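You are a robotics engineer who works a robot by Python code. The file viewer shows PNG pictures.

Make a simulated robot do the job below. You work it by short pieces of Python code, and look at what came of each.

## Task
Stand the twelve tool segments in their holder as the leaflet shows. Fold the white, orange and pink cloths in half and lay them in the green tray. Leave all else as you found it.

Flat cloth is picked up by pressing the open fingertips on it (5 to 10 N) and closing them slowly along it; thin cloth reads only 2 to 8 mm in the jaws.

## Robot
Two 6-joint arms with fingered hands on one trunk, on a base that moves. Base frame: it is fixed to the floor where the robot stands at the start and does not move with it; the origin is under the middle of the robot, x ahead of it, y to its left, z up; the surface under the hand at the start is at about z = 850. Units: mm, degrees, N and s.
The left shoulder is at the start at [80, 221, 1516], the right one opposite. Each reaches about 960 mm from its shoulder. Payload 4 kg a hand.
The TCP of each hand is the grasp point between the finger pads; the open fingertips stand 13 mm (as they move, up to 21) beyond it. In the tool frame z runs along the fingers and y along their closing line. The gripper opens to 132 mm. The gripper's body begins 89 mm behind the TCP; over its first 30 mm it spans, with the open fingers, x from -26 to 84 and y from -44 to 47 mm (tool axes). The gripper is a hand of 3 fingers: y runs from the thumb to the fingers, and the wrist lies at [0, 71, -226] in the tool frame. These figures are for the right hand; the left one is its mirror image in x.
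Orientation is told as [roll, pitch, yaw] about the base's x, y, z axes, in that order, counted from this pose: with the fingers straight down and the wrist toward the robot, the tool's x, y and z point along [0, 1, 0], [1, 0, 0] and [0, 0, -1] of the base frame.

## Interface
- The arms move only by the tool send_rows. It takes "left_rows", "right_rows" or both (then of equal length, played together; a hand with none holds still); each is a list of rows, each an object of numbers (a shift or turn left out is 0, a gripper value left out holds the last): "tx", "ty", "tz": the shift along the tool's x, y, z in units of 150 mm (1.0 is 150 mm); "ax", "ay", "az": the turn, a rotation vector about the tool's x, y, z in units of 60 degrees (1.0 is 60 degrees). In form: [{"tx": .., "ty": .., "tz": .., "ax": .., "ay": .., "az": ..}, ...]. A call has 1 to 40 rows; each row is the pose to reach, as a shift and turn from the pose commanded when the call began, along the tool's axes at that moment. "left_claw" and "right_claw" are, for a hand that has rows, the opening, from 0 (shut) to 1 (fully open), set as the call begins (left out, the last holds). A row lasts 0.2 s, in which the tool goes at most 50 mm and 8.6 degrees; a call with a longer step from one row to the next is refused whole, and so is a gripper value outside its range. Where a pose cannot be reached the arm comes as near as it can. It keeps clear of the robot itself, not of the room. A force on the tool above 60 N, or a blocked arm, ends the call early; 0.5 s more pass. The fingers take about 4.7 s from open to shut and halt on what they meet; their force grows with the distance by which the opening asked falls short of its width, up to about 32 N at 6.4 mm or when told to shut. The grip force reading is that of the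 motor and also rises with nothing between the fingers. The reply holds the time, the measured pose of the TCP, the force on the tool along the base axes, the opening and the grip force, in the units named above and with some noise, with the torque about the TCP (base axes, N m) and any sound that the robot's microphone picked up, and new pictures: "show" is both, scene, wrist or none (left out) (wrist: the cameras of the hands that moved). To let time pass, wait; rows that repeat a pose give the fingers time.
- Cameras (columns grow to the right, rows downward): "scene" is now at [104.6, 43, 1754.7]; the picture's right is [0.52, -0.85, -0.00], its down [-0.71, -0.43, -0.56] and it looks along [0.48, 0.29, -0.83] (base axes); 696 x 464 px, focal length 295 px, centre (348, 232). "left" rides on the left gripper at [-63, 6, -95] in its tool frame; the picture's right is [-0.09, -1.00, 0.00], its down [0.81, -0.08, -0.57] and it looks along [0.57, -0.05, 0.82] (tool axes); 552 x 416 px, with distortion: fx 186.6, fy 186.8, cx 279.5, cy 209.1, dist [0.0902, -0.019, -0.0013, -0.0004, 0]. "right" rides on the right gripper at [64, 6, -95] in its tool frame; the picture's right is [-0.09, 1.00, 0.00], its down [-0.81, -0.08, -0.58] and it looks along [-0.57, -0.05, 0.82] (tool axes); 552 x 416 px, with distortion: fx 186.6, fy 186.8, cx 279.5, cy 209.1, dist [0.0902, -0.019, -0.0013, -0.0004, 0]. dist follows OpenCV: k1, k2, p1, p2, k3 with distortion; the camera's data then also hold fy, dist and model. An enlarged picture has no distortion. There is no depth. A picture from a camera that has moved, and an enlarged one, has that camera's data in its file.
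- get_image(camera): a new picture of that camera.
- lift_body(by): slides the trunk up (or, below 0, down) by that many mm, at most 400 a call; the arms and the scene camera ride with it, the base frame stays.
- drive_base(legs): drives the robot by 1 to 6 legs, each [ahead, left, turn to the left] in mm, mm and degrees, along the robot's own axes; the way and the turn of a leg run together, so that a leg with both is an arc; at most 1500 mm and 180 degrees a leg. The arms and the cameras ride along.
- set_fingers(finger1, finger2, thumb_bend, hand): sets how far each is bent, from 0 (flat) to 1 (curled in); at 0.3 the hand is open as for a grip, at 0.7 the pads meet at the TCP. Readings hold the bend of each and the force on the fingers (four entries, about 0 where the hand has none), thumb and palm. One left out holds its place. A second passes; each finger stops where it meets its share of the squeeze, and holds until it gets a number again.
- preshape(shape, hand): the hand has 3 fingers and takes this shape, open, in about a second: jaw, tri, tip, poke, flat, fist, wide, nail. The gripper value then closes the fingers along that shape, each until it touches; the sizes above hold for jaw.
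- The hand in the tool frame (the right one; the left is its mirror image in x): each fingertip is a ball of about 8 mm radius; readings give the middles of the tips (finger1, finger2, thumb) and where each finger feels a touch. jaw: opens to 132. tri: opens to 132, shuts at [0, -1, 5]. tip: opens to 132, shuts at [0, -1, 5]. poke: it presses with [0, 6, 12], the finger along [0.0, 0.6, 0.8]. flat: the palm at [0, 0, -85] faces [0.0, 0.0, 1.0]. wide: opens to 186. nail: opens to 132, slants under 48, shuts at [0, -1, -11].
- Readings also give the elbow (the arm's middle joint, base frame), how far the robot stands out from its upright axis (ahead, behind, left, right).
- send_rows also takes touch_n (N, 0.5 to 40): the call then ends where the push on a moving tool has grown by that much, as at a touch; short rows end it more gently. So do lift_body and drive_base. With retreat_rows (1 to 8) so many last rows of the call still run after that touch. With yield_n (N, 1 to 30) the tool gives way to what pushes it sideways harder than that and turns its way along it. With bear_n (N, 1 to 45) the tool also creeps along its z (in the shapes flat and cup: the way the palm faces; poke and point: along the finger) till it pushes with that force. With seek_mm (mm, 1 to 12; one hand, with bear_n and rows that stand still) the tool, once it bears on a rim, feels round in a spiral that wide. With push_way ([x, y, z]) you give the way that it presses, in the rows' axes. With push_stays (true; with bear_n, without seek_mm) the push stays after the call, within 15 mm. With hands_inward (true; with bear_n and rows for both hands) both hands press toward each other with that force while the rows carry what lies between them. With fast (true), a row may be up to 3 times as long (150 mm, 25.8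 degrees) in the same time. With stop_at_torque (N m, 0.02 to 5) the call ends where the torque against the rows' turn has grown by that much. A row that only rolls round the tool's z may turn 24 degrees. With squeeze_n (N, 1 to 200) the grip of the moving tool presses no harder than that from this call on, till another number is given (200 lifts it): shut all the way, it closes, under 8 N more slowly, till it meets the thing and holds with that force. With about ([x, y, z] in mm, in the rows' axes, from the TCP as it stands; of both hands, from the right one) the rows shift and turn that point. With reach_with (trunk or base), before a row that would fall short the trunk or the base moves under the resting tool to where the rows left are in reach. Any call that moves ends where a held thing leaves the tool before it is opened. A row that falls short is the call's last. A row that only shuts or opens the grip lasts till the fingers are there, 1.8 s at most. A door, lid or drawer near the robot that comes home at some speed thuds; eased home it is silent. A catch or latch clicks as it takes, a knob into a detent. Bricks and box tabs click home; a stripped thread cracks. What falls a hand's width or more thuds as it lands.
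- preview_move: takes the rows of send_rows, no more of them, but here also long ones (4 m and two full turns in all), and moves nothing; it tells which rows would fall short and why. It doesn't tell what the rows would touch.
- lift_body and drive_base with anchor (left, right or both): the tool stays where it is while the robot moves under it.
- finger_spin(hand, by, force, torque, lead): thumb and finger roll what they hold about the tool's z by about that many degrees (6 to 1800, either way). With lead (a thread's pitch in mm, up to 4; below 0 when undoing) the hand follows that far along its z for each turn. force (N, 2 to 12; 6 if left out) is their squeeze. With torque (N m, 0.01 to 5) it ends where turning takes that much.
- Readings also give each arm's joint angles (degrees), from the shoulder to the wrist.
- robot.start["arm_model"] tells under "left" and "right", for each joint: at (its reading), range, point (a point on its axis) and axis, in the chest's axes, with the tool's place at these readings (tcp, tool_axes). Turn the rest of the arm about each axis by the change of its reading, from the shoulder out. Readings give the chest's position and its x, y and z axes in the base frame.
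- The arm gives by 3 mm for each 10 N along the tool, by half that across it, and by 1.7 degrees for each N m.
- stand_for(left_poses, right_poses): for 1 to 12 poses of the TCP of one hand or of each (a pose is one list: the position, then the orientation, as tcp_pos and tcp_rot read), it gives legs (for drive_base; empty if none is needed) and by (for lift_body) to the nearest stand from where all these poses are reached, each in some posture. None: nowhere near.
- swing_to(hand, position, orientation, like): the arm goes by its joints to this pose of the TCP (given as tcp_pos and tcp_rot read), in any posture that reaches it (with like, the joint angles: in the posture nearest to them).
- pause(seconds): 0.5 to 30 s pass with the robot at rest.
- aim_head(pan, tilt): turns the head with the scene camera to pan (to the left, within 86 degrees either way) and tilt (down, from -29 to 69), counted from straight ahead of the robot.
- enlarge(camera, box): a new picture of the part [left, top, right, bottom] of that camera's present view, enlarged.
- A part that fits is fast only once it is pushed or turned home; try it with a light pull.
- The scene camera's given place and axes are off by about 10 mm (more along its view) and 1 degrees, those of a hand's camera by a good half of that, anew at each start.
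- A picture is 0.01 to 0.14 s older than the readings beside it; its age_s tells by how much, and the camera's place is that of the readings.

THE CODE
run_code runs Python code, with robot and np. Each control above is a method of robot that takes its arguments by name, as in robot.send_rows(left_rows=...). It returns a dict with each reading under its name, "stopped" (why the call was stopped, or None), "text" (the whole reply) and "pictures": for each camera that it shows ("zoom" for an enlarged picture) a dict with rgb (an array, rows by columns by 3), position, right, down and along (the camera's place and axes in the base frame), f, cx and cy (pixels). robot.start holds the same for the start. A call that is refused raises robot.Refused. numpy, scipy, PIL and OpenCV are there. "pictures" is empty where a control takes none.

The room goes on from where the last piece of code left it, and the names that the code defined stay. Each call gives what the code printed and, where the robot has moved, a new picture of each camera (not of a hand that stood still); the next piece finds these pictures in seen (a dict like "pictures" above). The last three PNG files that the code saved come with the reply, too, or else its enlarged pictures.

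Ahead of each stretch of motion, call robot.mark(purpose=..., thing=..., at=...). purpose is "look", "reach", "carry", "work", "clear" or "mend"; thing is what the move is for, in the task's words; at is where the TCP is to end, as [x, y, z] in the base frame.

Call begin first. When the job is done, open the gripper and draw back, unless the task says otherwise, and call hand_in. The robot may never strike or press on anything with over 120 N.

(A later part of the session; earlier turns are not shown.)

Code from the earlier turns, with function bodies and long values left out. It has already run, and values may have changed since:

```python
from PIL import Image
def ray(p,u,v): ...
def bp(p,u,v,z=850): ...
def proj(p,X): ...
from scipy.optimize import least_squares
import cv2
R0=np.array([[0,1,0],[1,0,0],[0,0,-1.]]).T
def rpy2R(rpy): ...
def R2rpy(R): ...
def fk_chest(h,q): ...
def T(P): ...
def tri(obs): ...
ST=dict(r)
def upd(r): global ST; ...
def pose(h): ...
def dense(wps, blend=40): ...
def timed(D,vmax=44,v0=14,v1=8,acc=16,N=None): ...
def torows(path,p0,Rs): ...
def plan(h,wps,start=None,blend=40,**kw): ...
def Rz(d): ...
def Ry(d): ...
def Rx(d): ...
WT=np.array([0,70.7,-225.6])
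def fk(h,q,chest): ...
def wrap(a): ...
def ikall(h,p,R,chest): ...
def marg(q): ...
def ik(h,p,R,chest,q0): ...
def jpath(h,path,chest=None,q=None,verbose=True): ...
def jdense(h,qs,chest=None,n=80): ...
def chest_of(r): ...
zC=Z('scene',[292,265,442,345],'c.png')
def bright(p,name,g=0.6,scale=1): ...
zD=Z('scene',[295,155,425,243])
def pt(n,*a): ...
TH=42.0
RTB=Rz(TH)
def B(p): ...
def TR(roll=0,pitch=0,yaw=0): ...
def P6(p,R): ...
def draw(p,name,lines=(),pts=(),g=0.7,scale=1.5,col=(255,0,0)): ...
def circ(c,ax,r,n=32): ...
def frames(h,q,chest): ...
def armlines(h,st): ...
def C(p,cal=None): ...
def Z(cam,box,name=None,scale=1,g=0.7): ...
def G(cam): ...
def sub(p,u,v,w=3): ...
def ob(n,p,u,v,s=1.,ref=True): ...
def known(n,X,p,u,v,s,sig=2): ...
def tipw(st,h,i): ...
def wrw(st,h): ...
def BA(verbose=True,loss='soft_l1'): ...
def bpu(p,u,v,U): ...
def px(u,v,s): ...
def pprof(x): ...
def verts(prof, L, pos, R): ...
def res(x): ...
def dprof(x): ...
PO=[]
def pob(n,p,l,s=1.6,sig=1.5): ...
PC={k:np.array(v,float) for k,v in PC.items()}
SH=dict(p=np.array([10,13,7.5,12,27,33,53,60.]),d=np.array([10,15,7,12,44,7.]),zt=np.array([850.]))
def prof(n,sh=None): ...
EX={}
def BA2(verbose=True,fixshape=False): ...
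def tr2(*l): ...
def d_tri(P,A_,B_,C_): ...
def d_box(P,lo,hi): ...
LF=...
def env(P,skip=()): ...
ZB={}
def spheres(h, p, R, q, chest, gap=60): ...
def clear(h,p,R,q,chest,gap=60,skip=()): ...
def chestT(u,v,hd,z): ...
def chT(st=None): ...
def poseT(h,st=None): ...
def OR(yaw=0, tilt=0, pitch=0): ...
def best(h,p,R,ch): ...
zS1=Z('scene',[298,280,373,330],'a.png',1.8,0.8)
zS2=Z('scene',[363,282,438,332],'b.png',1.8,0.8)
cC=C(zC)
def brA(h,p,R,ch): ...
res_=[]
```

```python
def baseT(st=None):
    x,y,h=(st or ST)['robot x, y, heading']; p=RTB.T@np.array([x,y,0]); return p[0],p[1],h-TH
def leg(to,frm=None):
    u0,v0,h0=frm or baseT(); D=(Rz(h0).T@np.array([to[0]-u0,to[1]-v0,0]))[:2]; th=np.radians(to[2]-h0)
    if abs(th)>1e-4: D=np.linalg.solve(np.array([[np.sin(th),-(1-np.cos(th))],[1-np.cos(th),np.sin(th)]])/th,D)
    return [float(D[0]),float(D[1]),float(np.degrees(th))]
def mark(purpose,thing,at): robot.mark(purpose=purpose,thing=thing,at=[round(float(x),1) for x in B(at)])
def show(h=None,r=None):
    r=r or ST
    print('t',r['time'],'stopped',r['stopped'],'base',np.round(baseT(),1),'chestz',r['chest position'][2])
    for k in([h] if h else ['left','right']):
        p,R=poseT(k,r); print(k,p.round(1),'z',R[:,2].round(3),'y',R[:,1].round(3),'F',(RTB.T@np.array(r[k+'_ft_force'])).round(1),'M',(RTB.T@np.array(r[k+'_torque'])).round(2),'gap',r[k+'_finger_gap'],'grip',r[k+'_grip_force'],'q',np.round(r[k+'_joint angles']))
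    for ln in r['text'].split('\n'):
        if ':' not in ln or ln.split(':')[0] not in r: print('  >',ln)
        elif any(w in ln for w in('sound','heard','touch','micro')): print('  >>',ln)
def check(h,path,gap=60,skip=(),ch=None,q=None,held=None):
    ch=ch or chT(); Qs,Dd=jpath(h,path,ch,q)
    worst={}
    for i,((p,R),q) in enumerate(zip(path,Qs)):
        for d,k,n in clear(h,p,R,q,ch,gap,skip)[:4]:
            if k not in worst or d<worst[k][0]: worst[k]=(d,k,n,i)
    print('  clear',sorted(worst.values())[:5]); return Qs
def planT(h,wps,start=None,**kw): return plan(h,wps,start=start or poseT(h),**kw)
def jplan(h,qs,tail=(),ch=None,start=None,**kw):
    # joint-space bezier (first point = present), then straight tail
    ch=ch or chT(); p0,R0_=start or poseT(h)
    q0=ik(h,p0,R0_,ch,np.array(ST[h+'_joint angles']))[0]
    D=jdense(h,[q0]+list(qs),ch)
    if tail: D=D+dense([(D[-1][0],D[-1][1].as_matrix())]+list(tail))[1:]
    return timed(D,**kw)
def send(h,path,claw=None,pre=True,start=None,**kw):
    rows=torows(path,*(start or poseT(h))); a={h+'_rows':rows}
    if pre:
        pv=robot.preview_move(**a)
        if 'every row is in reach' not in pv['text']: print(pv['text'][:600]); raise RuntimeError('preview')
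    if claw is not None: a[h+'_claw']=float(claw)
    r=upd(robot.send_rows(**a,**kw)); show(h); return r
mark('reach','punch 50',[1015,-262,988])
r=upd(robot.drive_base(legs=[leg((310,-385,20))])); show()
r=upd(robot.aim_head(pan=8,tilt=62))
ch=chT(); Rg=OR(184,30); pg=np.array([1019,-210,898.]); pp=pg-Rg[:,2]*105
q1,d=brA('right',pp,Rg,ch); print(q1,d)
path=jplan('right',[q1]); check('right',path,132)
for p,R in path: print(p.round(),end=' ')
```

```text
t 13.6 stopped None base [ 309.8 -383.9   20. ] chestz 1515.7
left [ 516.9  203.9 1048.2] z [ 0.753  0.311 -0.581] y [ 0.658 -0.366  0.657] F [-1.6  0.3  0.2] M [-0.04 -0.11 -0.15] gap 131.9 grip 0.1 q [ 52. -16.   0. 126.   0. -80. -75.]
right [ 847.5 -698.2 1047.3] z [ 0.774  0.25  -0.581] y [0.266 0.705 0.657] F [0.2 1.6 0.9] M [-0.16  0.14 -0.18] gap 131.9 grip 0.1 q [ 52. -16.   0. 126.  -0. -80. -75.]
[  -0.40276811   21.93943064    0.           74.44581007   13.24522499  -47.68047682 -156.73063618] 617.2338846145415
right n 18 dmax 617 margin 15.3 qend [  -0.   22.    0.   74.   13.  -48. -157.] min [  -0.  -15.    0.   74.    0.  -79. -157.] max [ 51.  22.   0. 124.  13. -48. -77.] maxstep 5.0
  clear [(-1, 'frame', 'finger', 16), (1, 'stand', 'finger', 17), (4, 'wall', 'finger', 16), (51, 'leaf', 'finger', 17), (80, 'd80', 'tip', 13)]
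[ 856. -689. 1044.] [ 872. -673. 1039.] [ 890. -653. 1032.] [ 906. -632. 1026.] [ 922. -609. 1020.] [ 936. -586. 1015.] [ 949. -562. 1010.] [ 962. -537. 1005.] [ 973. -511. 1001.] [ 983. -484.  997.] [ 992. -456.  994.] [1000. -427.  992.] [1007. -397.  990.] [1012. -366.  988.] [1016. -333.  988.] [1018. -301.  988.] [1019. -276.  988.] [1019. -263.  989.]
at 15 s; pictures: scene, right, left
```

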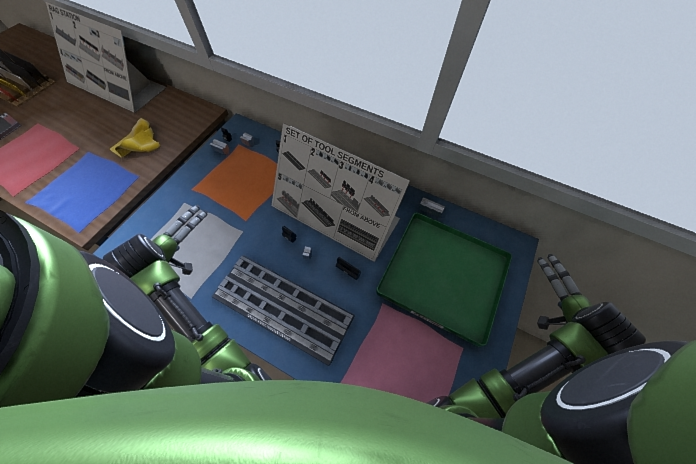

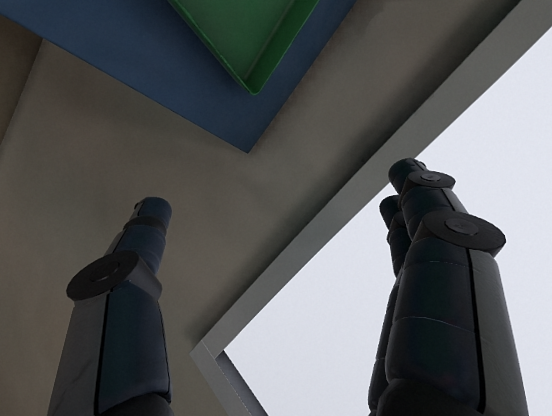

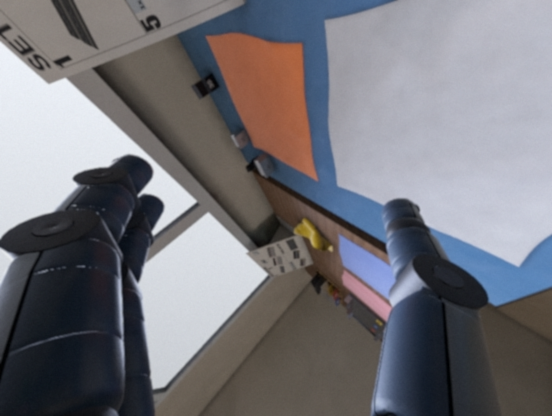

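```python
from scipy.ndimage import map_coordinates, gaussian_filter
S3=seen['scene']; S3['cam']='scene'; L3=seen['left']; L3['cam']='left'; R3=seen['right']; R3['cam']='right'
def now(cam): return C(G(cam))
def ZP(cam,P,pad=1.15,minw=None,name=None,scale=1,g=0.6):
    # zoom on table-frame points
    c=now(cam); uv=proj(c,P); H,W=c['rgb'].shape[:2]
    lo,hi=uv.min(0),uv.max(0); m=(lo+hi)/2; w=max((hi-lo)[0]*pad,(hi-lo)[1]*pad*W/H,minw or W/8); hh=w*H/W
    box=[max(0,m[0]-w/2),max(0,m[1]-hh/2),min(W,m[0]+w/2),min(H,m[1]+hh/2)]
    return Z(cam,box,name,scale,g)
def inpoly(pts,poly):
    x,y=pts[:,0],pts[:,1]; ins=np.zeros(len(pts),bool)
    for (a,b),(c,d) in zip(poly,np.roll(poly,-1,0)):
        if b!=d: ins^=((b>y)!=(d>y))&(x<(c-a)*(y-b)/(d-b)+a)
    return ins
def pedges(n,sh=None):
    V=verts(prof(n,sh),int(n[1:3]),[0,0,0],np.eye(3)); k=V.shape[1]; E=[]
    for i in range(k):
        E.append((V[0,i],V[1,i]))
        for e in(0,1): E.append((V[e,i],V[e,(i+1)%k]))
    return np.array(E)
def psamples(n,camloc,step=1.5):
    # visible samples in the piece frame: (edge idx, t)
    E=pedges(n); pr=prof(n); L=int(n[1:3]); I=[];Tt=[]
    for i,(a,b) in enumerate(E):
        l=np.linalg.norm(b-a); m=max(2,min(14,int(l/step)))
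        for t in (np.arange(m)+.5)/m*.84+.08: I.append(i);Tt.append(t)
    I=np.array(I);Tt=np.array(Tt); P=E[I,0]+(E[I,1]-E[I,0])*Tt[:,None]
    d=camloc-P; d/=np.linalg.norm(d,axis=1)[:,None]; vis=np.ones(len(P),bool)
    for s_ in np.r_[.15,.5,np.arange(1,60,1.)]:
        Q=P+d*s_; vis&=~((np.abs(Q[:,1])<L/2)&inpoly(Q[:,[0,2]],pr))
    return I[vis],Tt[vis]
def grad_img(p,sig=1.2):
    if '_g' not in p:
        a=np.sqrt(p['rgb'].astype(float)+4); p['_g']=np.stack([gaussian_filter(a[...,k],sig) for k in range(3)])
    return p['_g']
def search(p,uv,nn,rng,I=None,thr=0.06):
    g=grad_img(p); s_=np.arange(-rng-1,rng+1.01,.5); X=uv[:,None,:]+nn[:,None,:]*s_[None,:,None]
    v=np.stack([map_coordinates(g[k],[X[...,1],X[...,0]],order=1,mode='nearest') for k in range(3)],-1)
    gr=v[:,2:]-v[:,:-2]; s_=s_[1:-1]
    if I is not None:
        g2=gr.copy()
        for i in range(len(I)):
            j=[k for k in(i-1,i,i+1) if 0<=k<len(I) and I[k]==I[i]]; g2[i]=gr[j].mean(0)
        gr=g2
    m=np.linalg.norm(gr,axis=-1); w=np.sqrt(m)*np.exp(-.5*(s_/(rng*.75))**2)
    pk=np.zeros_like(m,bool); pk[:,1:-1]=(m[:,1:-1]>=m[:,2:])&(m[:,1:-1]>=m[:,:-2]); w=w*pk
    j=np.clip(w.argmax(1),1,len(s_)-2); i=np.arange(len(j)); a,b,c=m[i,j-1],m[i,j],m[i,j+1]
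    off=s_[j]+.5*np.clip(.5*(a-c)/np.minimum(a-2*b+c,-1e-9),-1,1)
    H,W=g.shape[1:]; ok=(b>thr)&(w.max(1)>0)&(uv[:,0]>3)&(uv[:,0]<W-4)&(uv[:,1]>3)&(uv[:,1]<H-4)
    return uv+nn*off[:,None],ok,b
def fingermask(c,P,st,h):
    # True where the sight line to P passes a finger
    p,R=poseT(h,st); o=c['position']; hid=np.zeros(len(P),bool); d=P-o; L=np.linalg.norm(d,axis=1); d=d/L[:,None]
    for t in st[h+'_fingertips']:
        t=np.array(t); base=np.array([t[0],np.sign(t[1])*max(36,abs(t[1])*.6+10),-80]); mid=t+[0,np.sign(t[1])*4,-28]
        for a,b,r0,r1 in((t,mid,9,11),(mid,base,11.5,13)):
            for s_ in np.linspace(0,1,8):
                Q=p+R@(a+(b-a)*s_); al=d@(Q-o); ds=np.linalg.norm(Q-o-d*al[:,None],axis=1)
                hid|=(ds<r0+(r1-r0)*s_)&(al<L+2)
    return hid
def match(n,p,pos,R,rng,mask=None):
    c=C(p); I,Tt=psamples(n,R.T@(c['position']-pos)); E=pedges(n)
    Pl=E[I,0]+(E[I,1]-E[I,0])*Tt[:,None]; P=pos+Pl@R.T; dd=(E[I,1]-E[I,0])@R.T; dd/=np.linalg.norm(dd,axis=1)[:,None]
    uv=proj(c,P); tg=proj(c,P+dd*.5)-uv; tg/=np.linalg.norm(tg,axis=1)[:,None]+1e-9; nn=np.stack([-tg[:,1],tg[:,0]],1)
    m,ok,b=search(p,uv,nn,rng,I)
    if 'st' in p: ok&=~fingermask(c,P,p['st'],p['cam'])
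    if mask: ok&=~mask(c,P)
    return dict(n=n,p=p,I=I[ok],T=Tt[ok],Pl=Pl[ok],m=m[ok],nn=nn[ok],w=np.clip(b[ok]/.3,.3,1))
def eres(M,pos,R,c=None,Pl=None): 
    return ((proj(c or C(M['p']),pos+(M['Pl'] if Pl is None else Pl)@R.T)-M['m'])*M['nn']).sum(1)*M['w']
def coarse(n,p,pos,R,rng=30,mask=None):
    # best image shift by edge strength
    c=C(p); I,Tt=psamples(n,R.T@(c['position']-pos)); E=pedges(n)
    P=pos+(E[I,0]+(E[I,1]-E[I,0])*Tt[:,None])@R.T; dd=(E[I,1]-E[I,0])@R.T; dd/=np.linalg.norm(dd,axis=1)[:,None]
    uv=proj(c,P); tg=proj(c,P+dd*.5)-uv; tg/=np.linalg.norm(tg,axis=1)[:,None]+1e-9; nn=np.stack([-tg[:,1],tg[:,0]],1)
    g=np.stack([gaussian_filter(x,1.5) for x in grad_img(p)]); gy,gx=np.gradient(g,axis=(1,2)); H,W=g.shape[1:]; bs=(-1,0,0)
    for a in range(-rng,rng+1,2):
        for b in range(-rng,rng+1,2):
            x=np.clip((uv[:,0]+a).round().astype(int),0,W-1); y=np.clip((uv[:,1]+b).round().astype(int),0,H-1)
            sc=np.sqrt(np.linalg.norm(gx[:,y,x]*nn[:,0]+gy[:,y,x]*nn[:,1],axis=0)).sum()
            if sc>bs[0]: bs=(sc,a,b)
    return np.array(bs[1:],float)
def over(n,p,pos,R,name=None,scale=1.5,M=None,g=0.5):
    c=C(p); I,Tt=psamples(n,R.T@(c['position']-pos)); E=pedges(n); Ls=[]
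    for i in set(I.tolist()):
        t=Tt[I==i]; Ls.append(pos+(E[i,0]+(E[i,1]-E[i,0])*np.array([t.min(),t.max()])[:,None])@R.T)
    a=draw(c,None,Ls,scale=scale,g=g)
    if M is not None:
        for m in M['m']: cv2.circle(a,tuple(((m+.5)*scale-.5).round().astype(int).tolist()),1,(0,255,0),-1)
    if name: Image.fromarray(a).save(name)
    return a
def fit_table(n,p,y0=None,rng=(8,5,3),crs=30,freez=False,mask=None):
    y=np.r_[PC[n] if y0 is None else y0,ZB.get(n,SH['zt'][0])].astype(float); z0=y[3]; c=C(p)
    if crs:
        sft=coarse(n,p,y[[0,1,3]],Rz(y[2]),crs); mid=y[[0,1,3]]+[0,0,25]; y[:2]=bp(c,*(proj(c,mid)[0]+sft),mid[2])[:2]
    for r_ in rng:
        M=match(n,p,y[[0,1,3]],Rz(y[2]),r_,mask)
        s=least_squares(lambda x:np.r_[eres(M,x[[0,1,3]],Rz(x[2]),c),(x[3]-z0)*(0.1 if freez else 50)],y,loss='cauchy',f_scale=max(1,r_/4)); y=s.x
    return y,M,float(np.median(np.abs(s.fun)))
def pbox(n,y=None):
    y=PC[n] if y is None else y; return verts(prof(n),int(n[1:3]),[y[0],y[1],ZB.get(n,850)],Rz(y[2])).reshape(-1,3)
def tile(ims,name,cols=2):
    h=max(i.shape[0] for i in ims); w=max(i.shape[1] for i in ims); rows=-(-len(ims)//cols); o=np.zeros((rows*h,cols*w,3),np.uint8)
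    for k,i in enumerate(ims): o[k//cols*h:k//cols*h+i.shape[0],k%cols*w:k%cols*w+i.shape[1]]=i
    Image.fromarray(o).save(name)
PC['d80'][:2]=bp(C(S3),432,206,875)[:2]
EM=[]; ims=[]
for n in('d80','p80','d20','p40','d60','d40'):
    p=ZP('scene',pbox(n),1.5,minw=60); y,M,e=fit_table(n,p,rng=(8,6,4,3)); print(n,y.round(1),PC[n].round(1),e,len(M['I'])); ims.append(over(n,p,y[[0,1,3]],Rz(y[2]),scale=1)); EM.append(M)
    if n=='d80': PC[n]=y[:3]
tile(ims,'a.png')
zH3=Z('scene',[208,250,360,366],'b.png',1.8,0.8)
```

```text
d80 [1031.5 -345.7    0.3  851.1] [1039.8 -345.5    0. ] 0.3396545152322235 176
p80 [ 690.2 -196.9   -6.8  851.1] [ 689.  -196.2   -6.3] 0.37069237950550626 230
d20 [673.3 -55.4  15.5 851.1] [672.3 -55.4  15.9] 0.21585839896094441 197
p40 [702.   34.8  -8.4 851.1] [701.1  34.2  -7.6] 0.5064380053684192 233
d60 [895.3 490.    2.5 851.1] [894.6 488.9   2.7] 0.5425951093948541 218
d40 [979.6 418.4  -0.1 851.1] [979.3 417.5  -0.2] 0.3568759702218693 219
at 15 s; pictures: a.png, b.png
```

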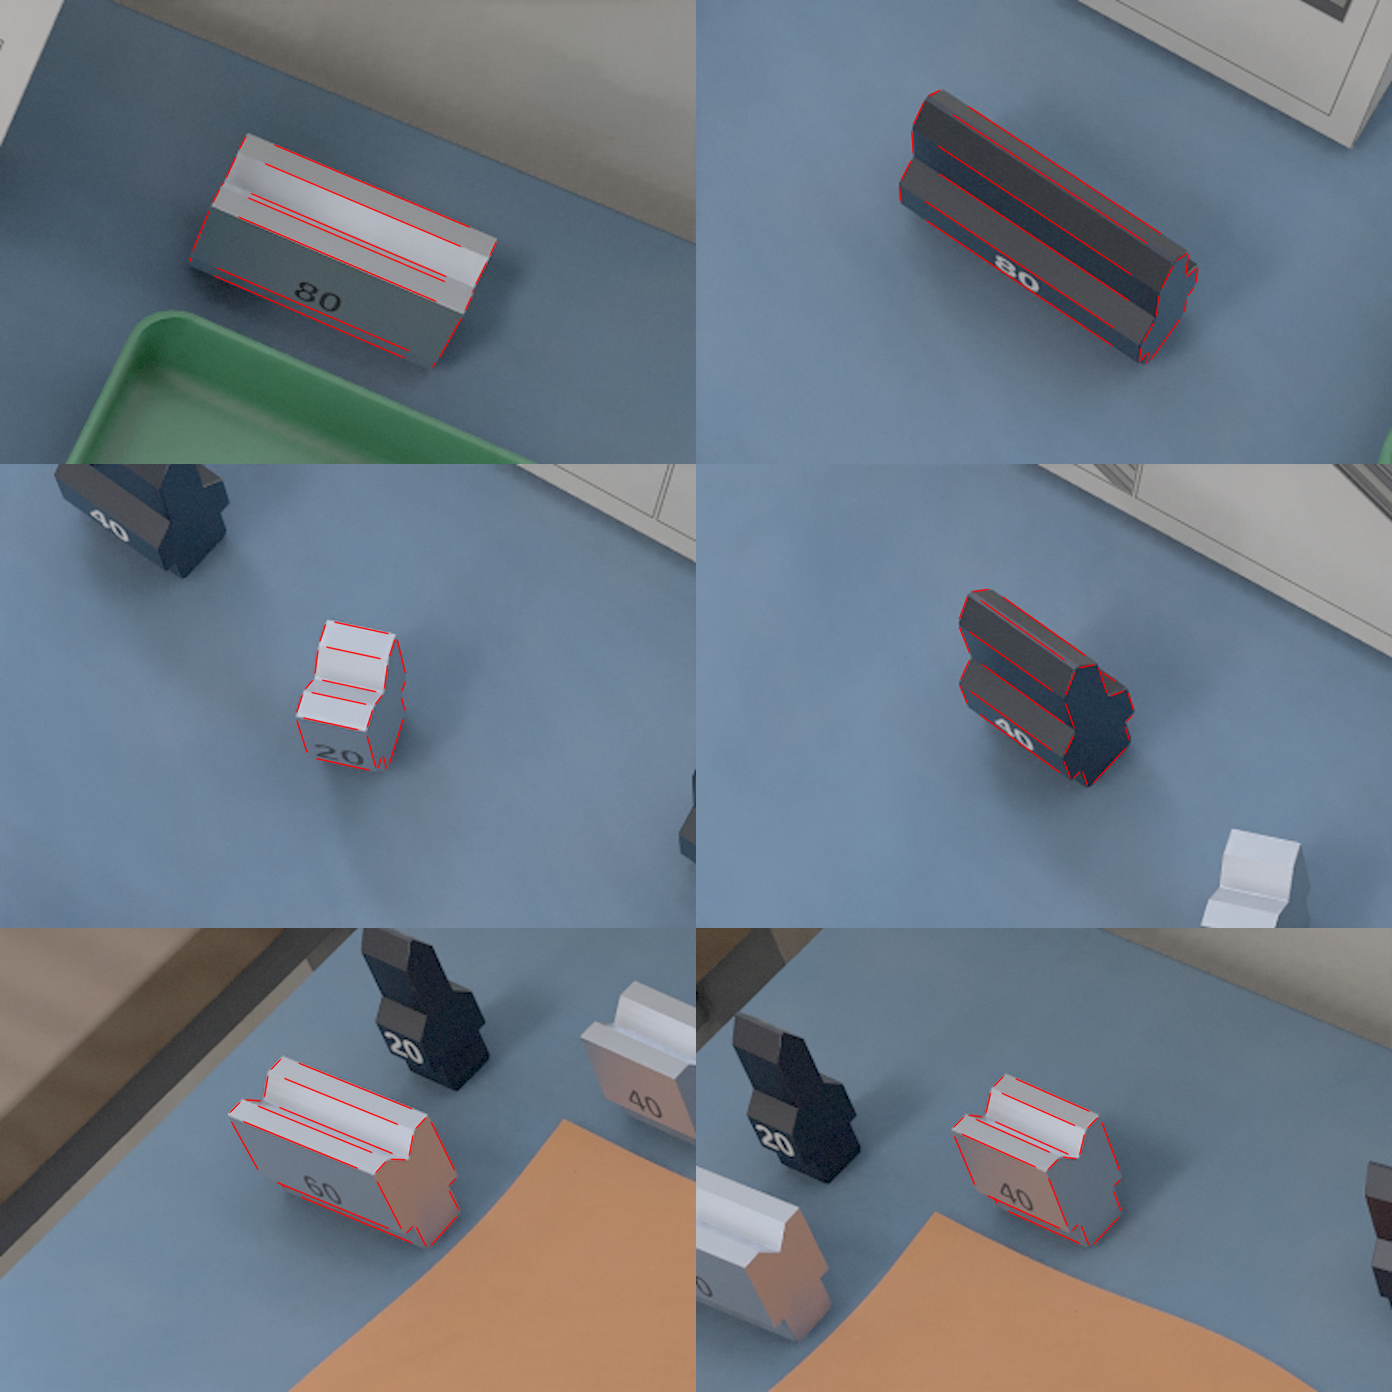

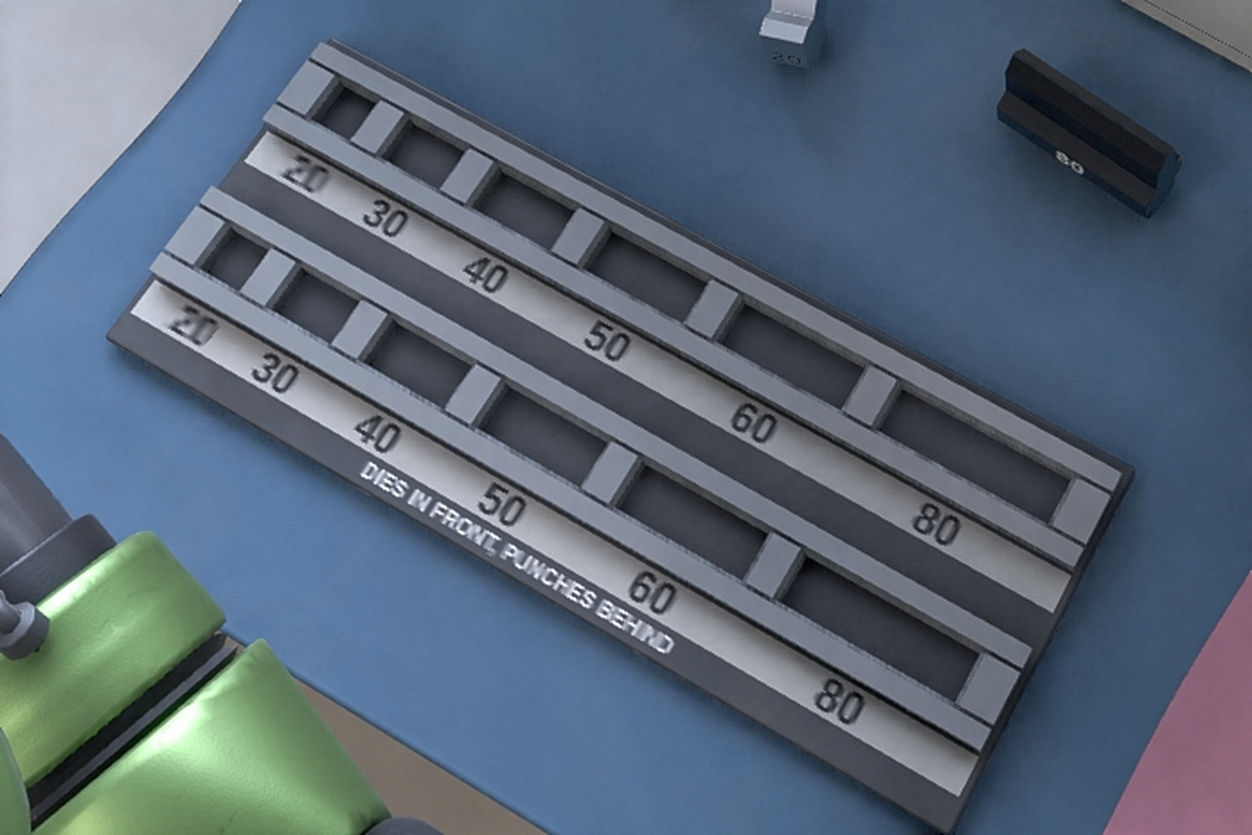

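```python
zH3a=Z('scene',[210,252,295,328]); zH3b=Z('scene',[275,288,360,366])
check('right',path,55)
r=send('right',path,claw=0.38)
def HZ(h,P,**kw):
    p=ZP(h,P,**kw); p['st']=dict(ST); return p
R4=G('right'); R4['st']=dict(ST); bright(R4,'a.png',0.6,2)
z50=HZ('right',pbox('p50'),pad=1.4); y,M,e=fit_table('p50',z50,crs=70,rng=(14,8,5,3)); print(y,e); over('p50',z50,y[[0,1,3]],Rz(y[2]),'b.png',M=M)
```

```text
right n 18 dmax 617 margin 15.3 qend [  -0.   22.    0.   74.   13.  -48. -157.] min [  -0.  -15.    0.   74.    0.  -79. -157.] max [ 51.  22.   0. 124.  13. -48. -77.] maxstep 5.0
  clear [(16, 'frame', 'finger', 17), (38, 'stand', 'finger', 17), (43, 'wall', 'finger', 16), (74, 'p50', 'tip', 17), (81, 'd80', 'tip', 13)]
t 19.0 stopped None base [ 309.8 -383.9   20. ] chestz 1515.7
right [1019.2 -262.   988.5] z [ 0.001  0.499 -0.866] y [-0.998 -0.059 -0.035] F [-0.1 -0.4  0.8] M [ 0.02 -0.01 -0.05] gap 49.6 grip 0.0 q [  -0.   22.    0.   75.   13.  -48. -156.]
[1020.62983009 -209.73610075    5.36406611  851.06052594] 0.7470384709097504
at 19 s; pictures: scene, right, a.png, b.png
```

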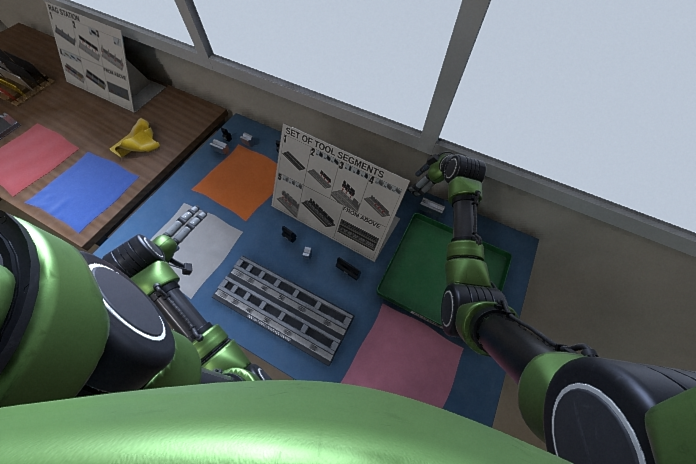

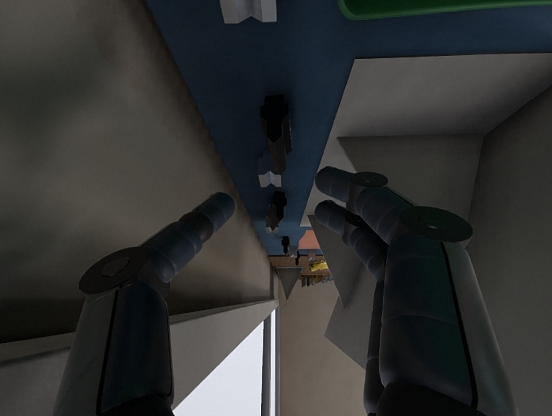

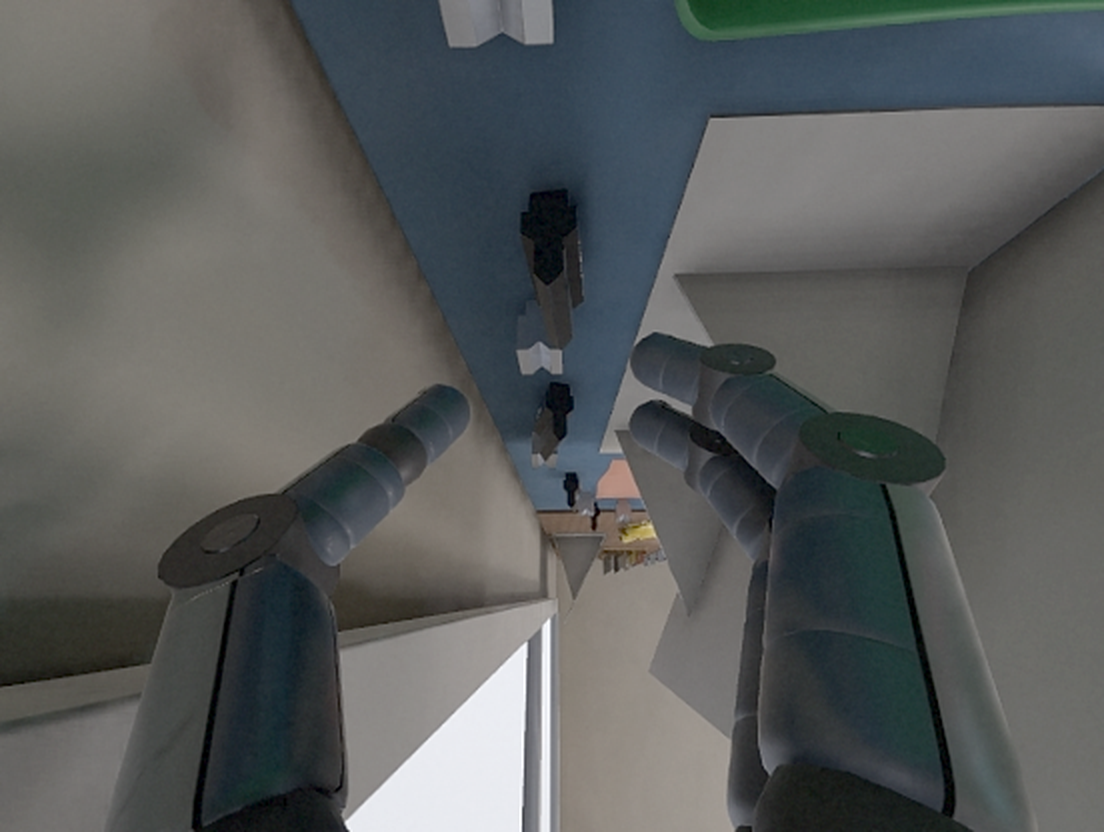

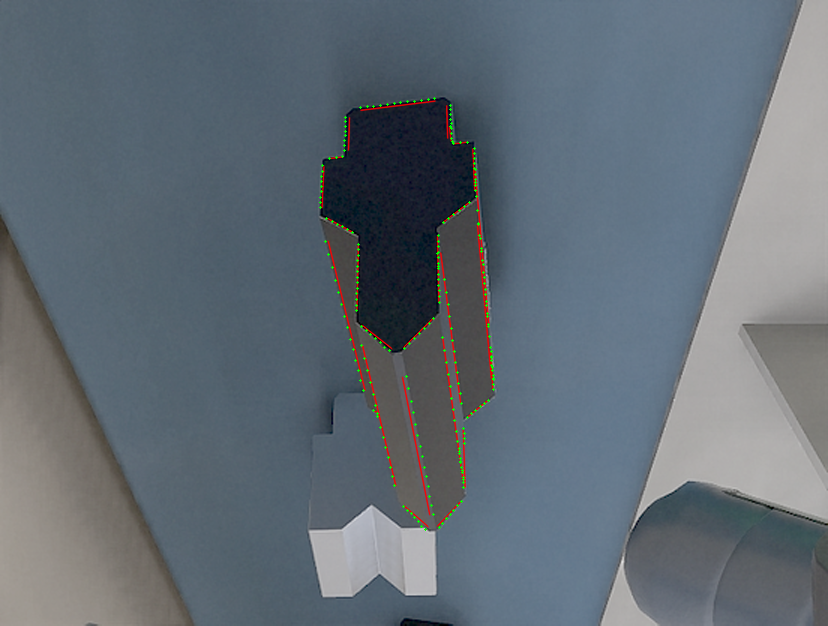

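```python
PC['p50']=y[:3]; EM.append(M)
zs=Z('right',[240,145,320,275],'a.png',2,0.55); zs['st']=dict(ST)
zs2=Z('right',[255,185,305,240],'b.png',2,0.5); zs2['st']=dict(ST)
c=C(R4)
print('dieA end top',bp(c,259,175,892).round(),bp(c,281,174,892).round(),'far',bp(c,260,187,892).round())
print('p60 bottom',bp(c,280,191,851).round(),'tip',bp(c,280,219,912).round())
print('dieB',bp(c,272,233,892).round())
print('leafTL',tri([(c,325,336),(C(zD),*px(37,29,1.6))]).round(), 'plate',bp(c,355,59,853).round(),bp(c,299,226,853).round(),bp(c,338,137,853).round(),bp(c,307,215,853).round(),bp(c,484,135,853).round())
p,R=poseT('right'); 
for nm,(u,v),x in(('thumb knuckle',(115,268),10),('f1 knuckle',(435,223),22),('f1 dist',(369,179),22),('thumb tip',(222,205),0),('f1 tip',(329,180),12),('f2 tip',(327,213),-12)):
    o,d=ray(c,u,v); o=R.T@(o-p); d=R.T@d; print(nm,(o+d*(x-o[0])/d[0]).round(1))
print(ST['right_fingertips'])
```

```text
dieA end top [1047. -157.  892.] [1018. -158.  892.] far [1050. -127.  892.]
p60 bottom [1021.  -44.  851.] tip [1022.  -48.  912.]
dieB [1046.   97.  892.]
leafTL [ 927.  157. 1116.] plate [ 952. -264.  853.] [970. 157. 853.] [ 944. -179.  853.] [956.  76. 853.] [ 764. -168.  853.]
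thumb knuckle [ 10.  -58.2 -48.3]
f1 knuckle [ 22.   49.4 -49.7]
f1 dist [ 22.   42.6 -18.8]
thumb tip [  0.  -35.8   4.7]
f1 tip [12.  30.6  3. ]
f2 tip [-12.   30.8   3.7]
[[12.0, 32.6, 4.8], [-12.1, 32.4, 4.5], [-0.6, -34.0, 4.5]]
at 19 s; pictures: a.png, b.png
```

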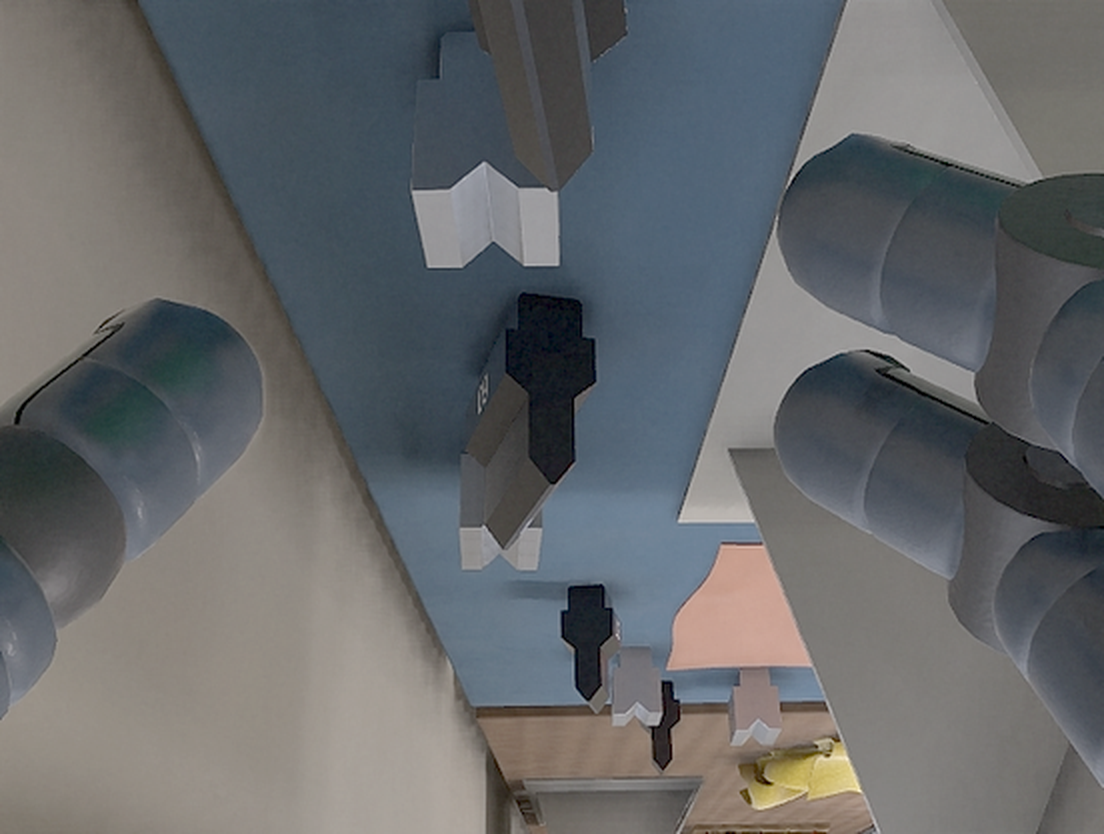

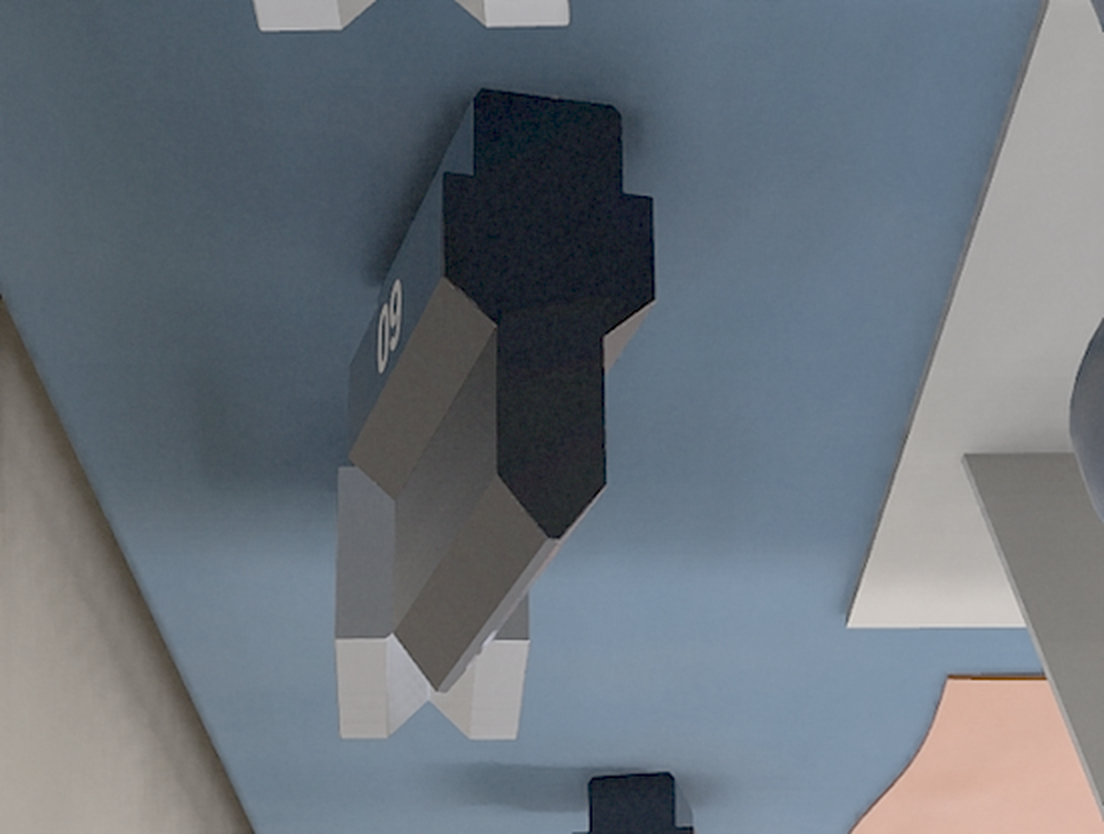

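```python
def pprof(x):
    t,b,c,h1,h2,h3,h4,h5=x; k=1.2; f=.8
    l=[(-t+k,0),(-t,k),(-t,h1),(-b,h1),(-b,h2),(-c,h3),(-c,h4),(-f,h5)]
    return np.array(l+[(-a,z) for a,z in l[::-1]])
def dprof(x):
    t,b,g,h1,H,d=x; k=1.2
    l=[(-t+k,0),(-t,k),(-t,h1),(-b,h1),(-b,H),(-g,H)]
    return np.array(l+[(0,H-d)]+[(-a,z) for a,z in l[::-1]])
SH['p']=np.array([10,14,7,12.5,27,33,54,61.]); SH['d']=np.array([10,15,7,12.5,41,7.])
PO.clear()
LS=[20,30,40,50,60,80]; SV=dict(zip(LS,160-np.r_[0,np.cumsum([43,53,63,73,88])]))
EX['ho']=np.array([506,-59.5,0,868.])       # u,v,yaw,z top
EX['hs']=np.array([39,12.5,22,3,202.5,-222.5+0,10.])  # row, inner top, outer top, end gap, left end, right end, divider half length
EX['hs'][4]=160+30; EX['hs'][5]=-160-60
def hedges(hs):
    d,wi,wo,a,vl,vr,dl=hs; E=[]
    for s_ in(1,-1):
        for w in(wi,-wi,wo,-wo):
            vs=np.linspace(vr,vl,9)
            for v0,v1 in zip(vs[:-1],vs[1:]): E.append([(s_*d+w,v0,0),(s_*d+w,v1,0)])
        for L in LS:
            for e in(1,-1): E.append([(s_*d-dl,SV[L]+e*(L/2+a),0),(s_*d+dl,SV[L]+e*(L/2+a),0)])
        for v in(vl,vr):
            for e in(1,-1): E.append([(s_*d+e*wi,v,0),(s_*d+e*wo,v,0)])
    return np.array(E,float)
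def hpose(ho=None): ho=EX['ho'] if ho is None else ho; return ho[[0,1,3]],Rz(ho[2])
def hmatch(p,rng,mask=None):
    c=C(p); E=hedges(EX['hs']); pos,R=hpose(); k=5
    I=np.repeat(np.arange(len(E)),k); Tt=np.tile((np.arange(k)+.5)/k*.8+.1,len(E))
    P=pos+(E[I,0]+(E[I,1]-E[I,0])*Tt[:,None])@R.T; dd=(E[I,1]-E[I,0])@R.T; dd/=np.linalg.norm(dd,axis=1)[:,None]
    fr=(P-c['position'])@c['along']>20; I,Tt,P,dd=I[fr],Tt[fr],P[fr],dd[fr]
    uv=proj(c,P); tg=proj(c,P+dd*.5)-uv; tg/=np.linalg.norm(tg,axis=1)[:,None]+1e-9; nn=np.stack([-tg[:,1],tg[:,0]],1)
    m,ok,b=search(p,uv,nn,rng,I,thr=.08)
    if 'st' in p: ok&=~fingermask(c,P,p['st'],p['cam'])
    if mask: ok&=~mask(c,P)
    return dict(n='holder',p=p,I=I[ok],T=Tt[ok],m=m[ok],nn=nn[ok],w=np.clip(b[ok]/.3,.3,1))
def hover(p,name=None,scale=1.8,M=None):
    pos,R=hpose(); c=C(p); Ls=[pos+e@R.T for e in hedges(EX['hs'])]; Ls=[l for l in Ls if ((l-c['position'])@c['along']).min()>20]
    a=draw(c,None,Ls,scale=scale,g=.7)
    if M is not None:
        for m in M['m']: cv2.circle(a,tuple(((m+.5)*scale-.5).round().astype(int).tolist()),1,(0,255,0),-1)
    if name: Image.fromarray(a).save(name)
    return a
hover(zS1,'a.png'); hover(zS2,'b.png')
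PC['d30']=np.array([1033,-142,-3.]); PC['p60']=np.array([1029,-16,-15.]); PC['d50']=np.array([1045,72,0.])
ims=[]
for n,p in(('d30',zs),('p60',zs2),('d50',zs2)):
    y,M,e=fit_table(n,p,crs=24,rng=(10,7,5,3)); print(n,y.round(1),e); ims.append(over(n,p,y[[0,1,3]],Rz(y[2]),scale=1.2)); PC[n]=y[:3]
tile(ims,'c.png')
```

```text
d30 [1033.4 -142.5   -0.3  851.1] 0.2308078110387003
p60 [1030.6  -13.1  -16.5  851.1] 0.41188112969923185
d50 [1044.7   77.    -4.3  851.1] 0.27438051873563557
at 19 s; pictures: a.png, b.png, c.png
```

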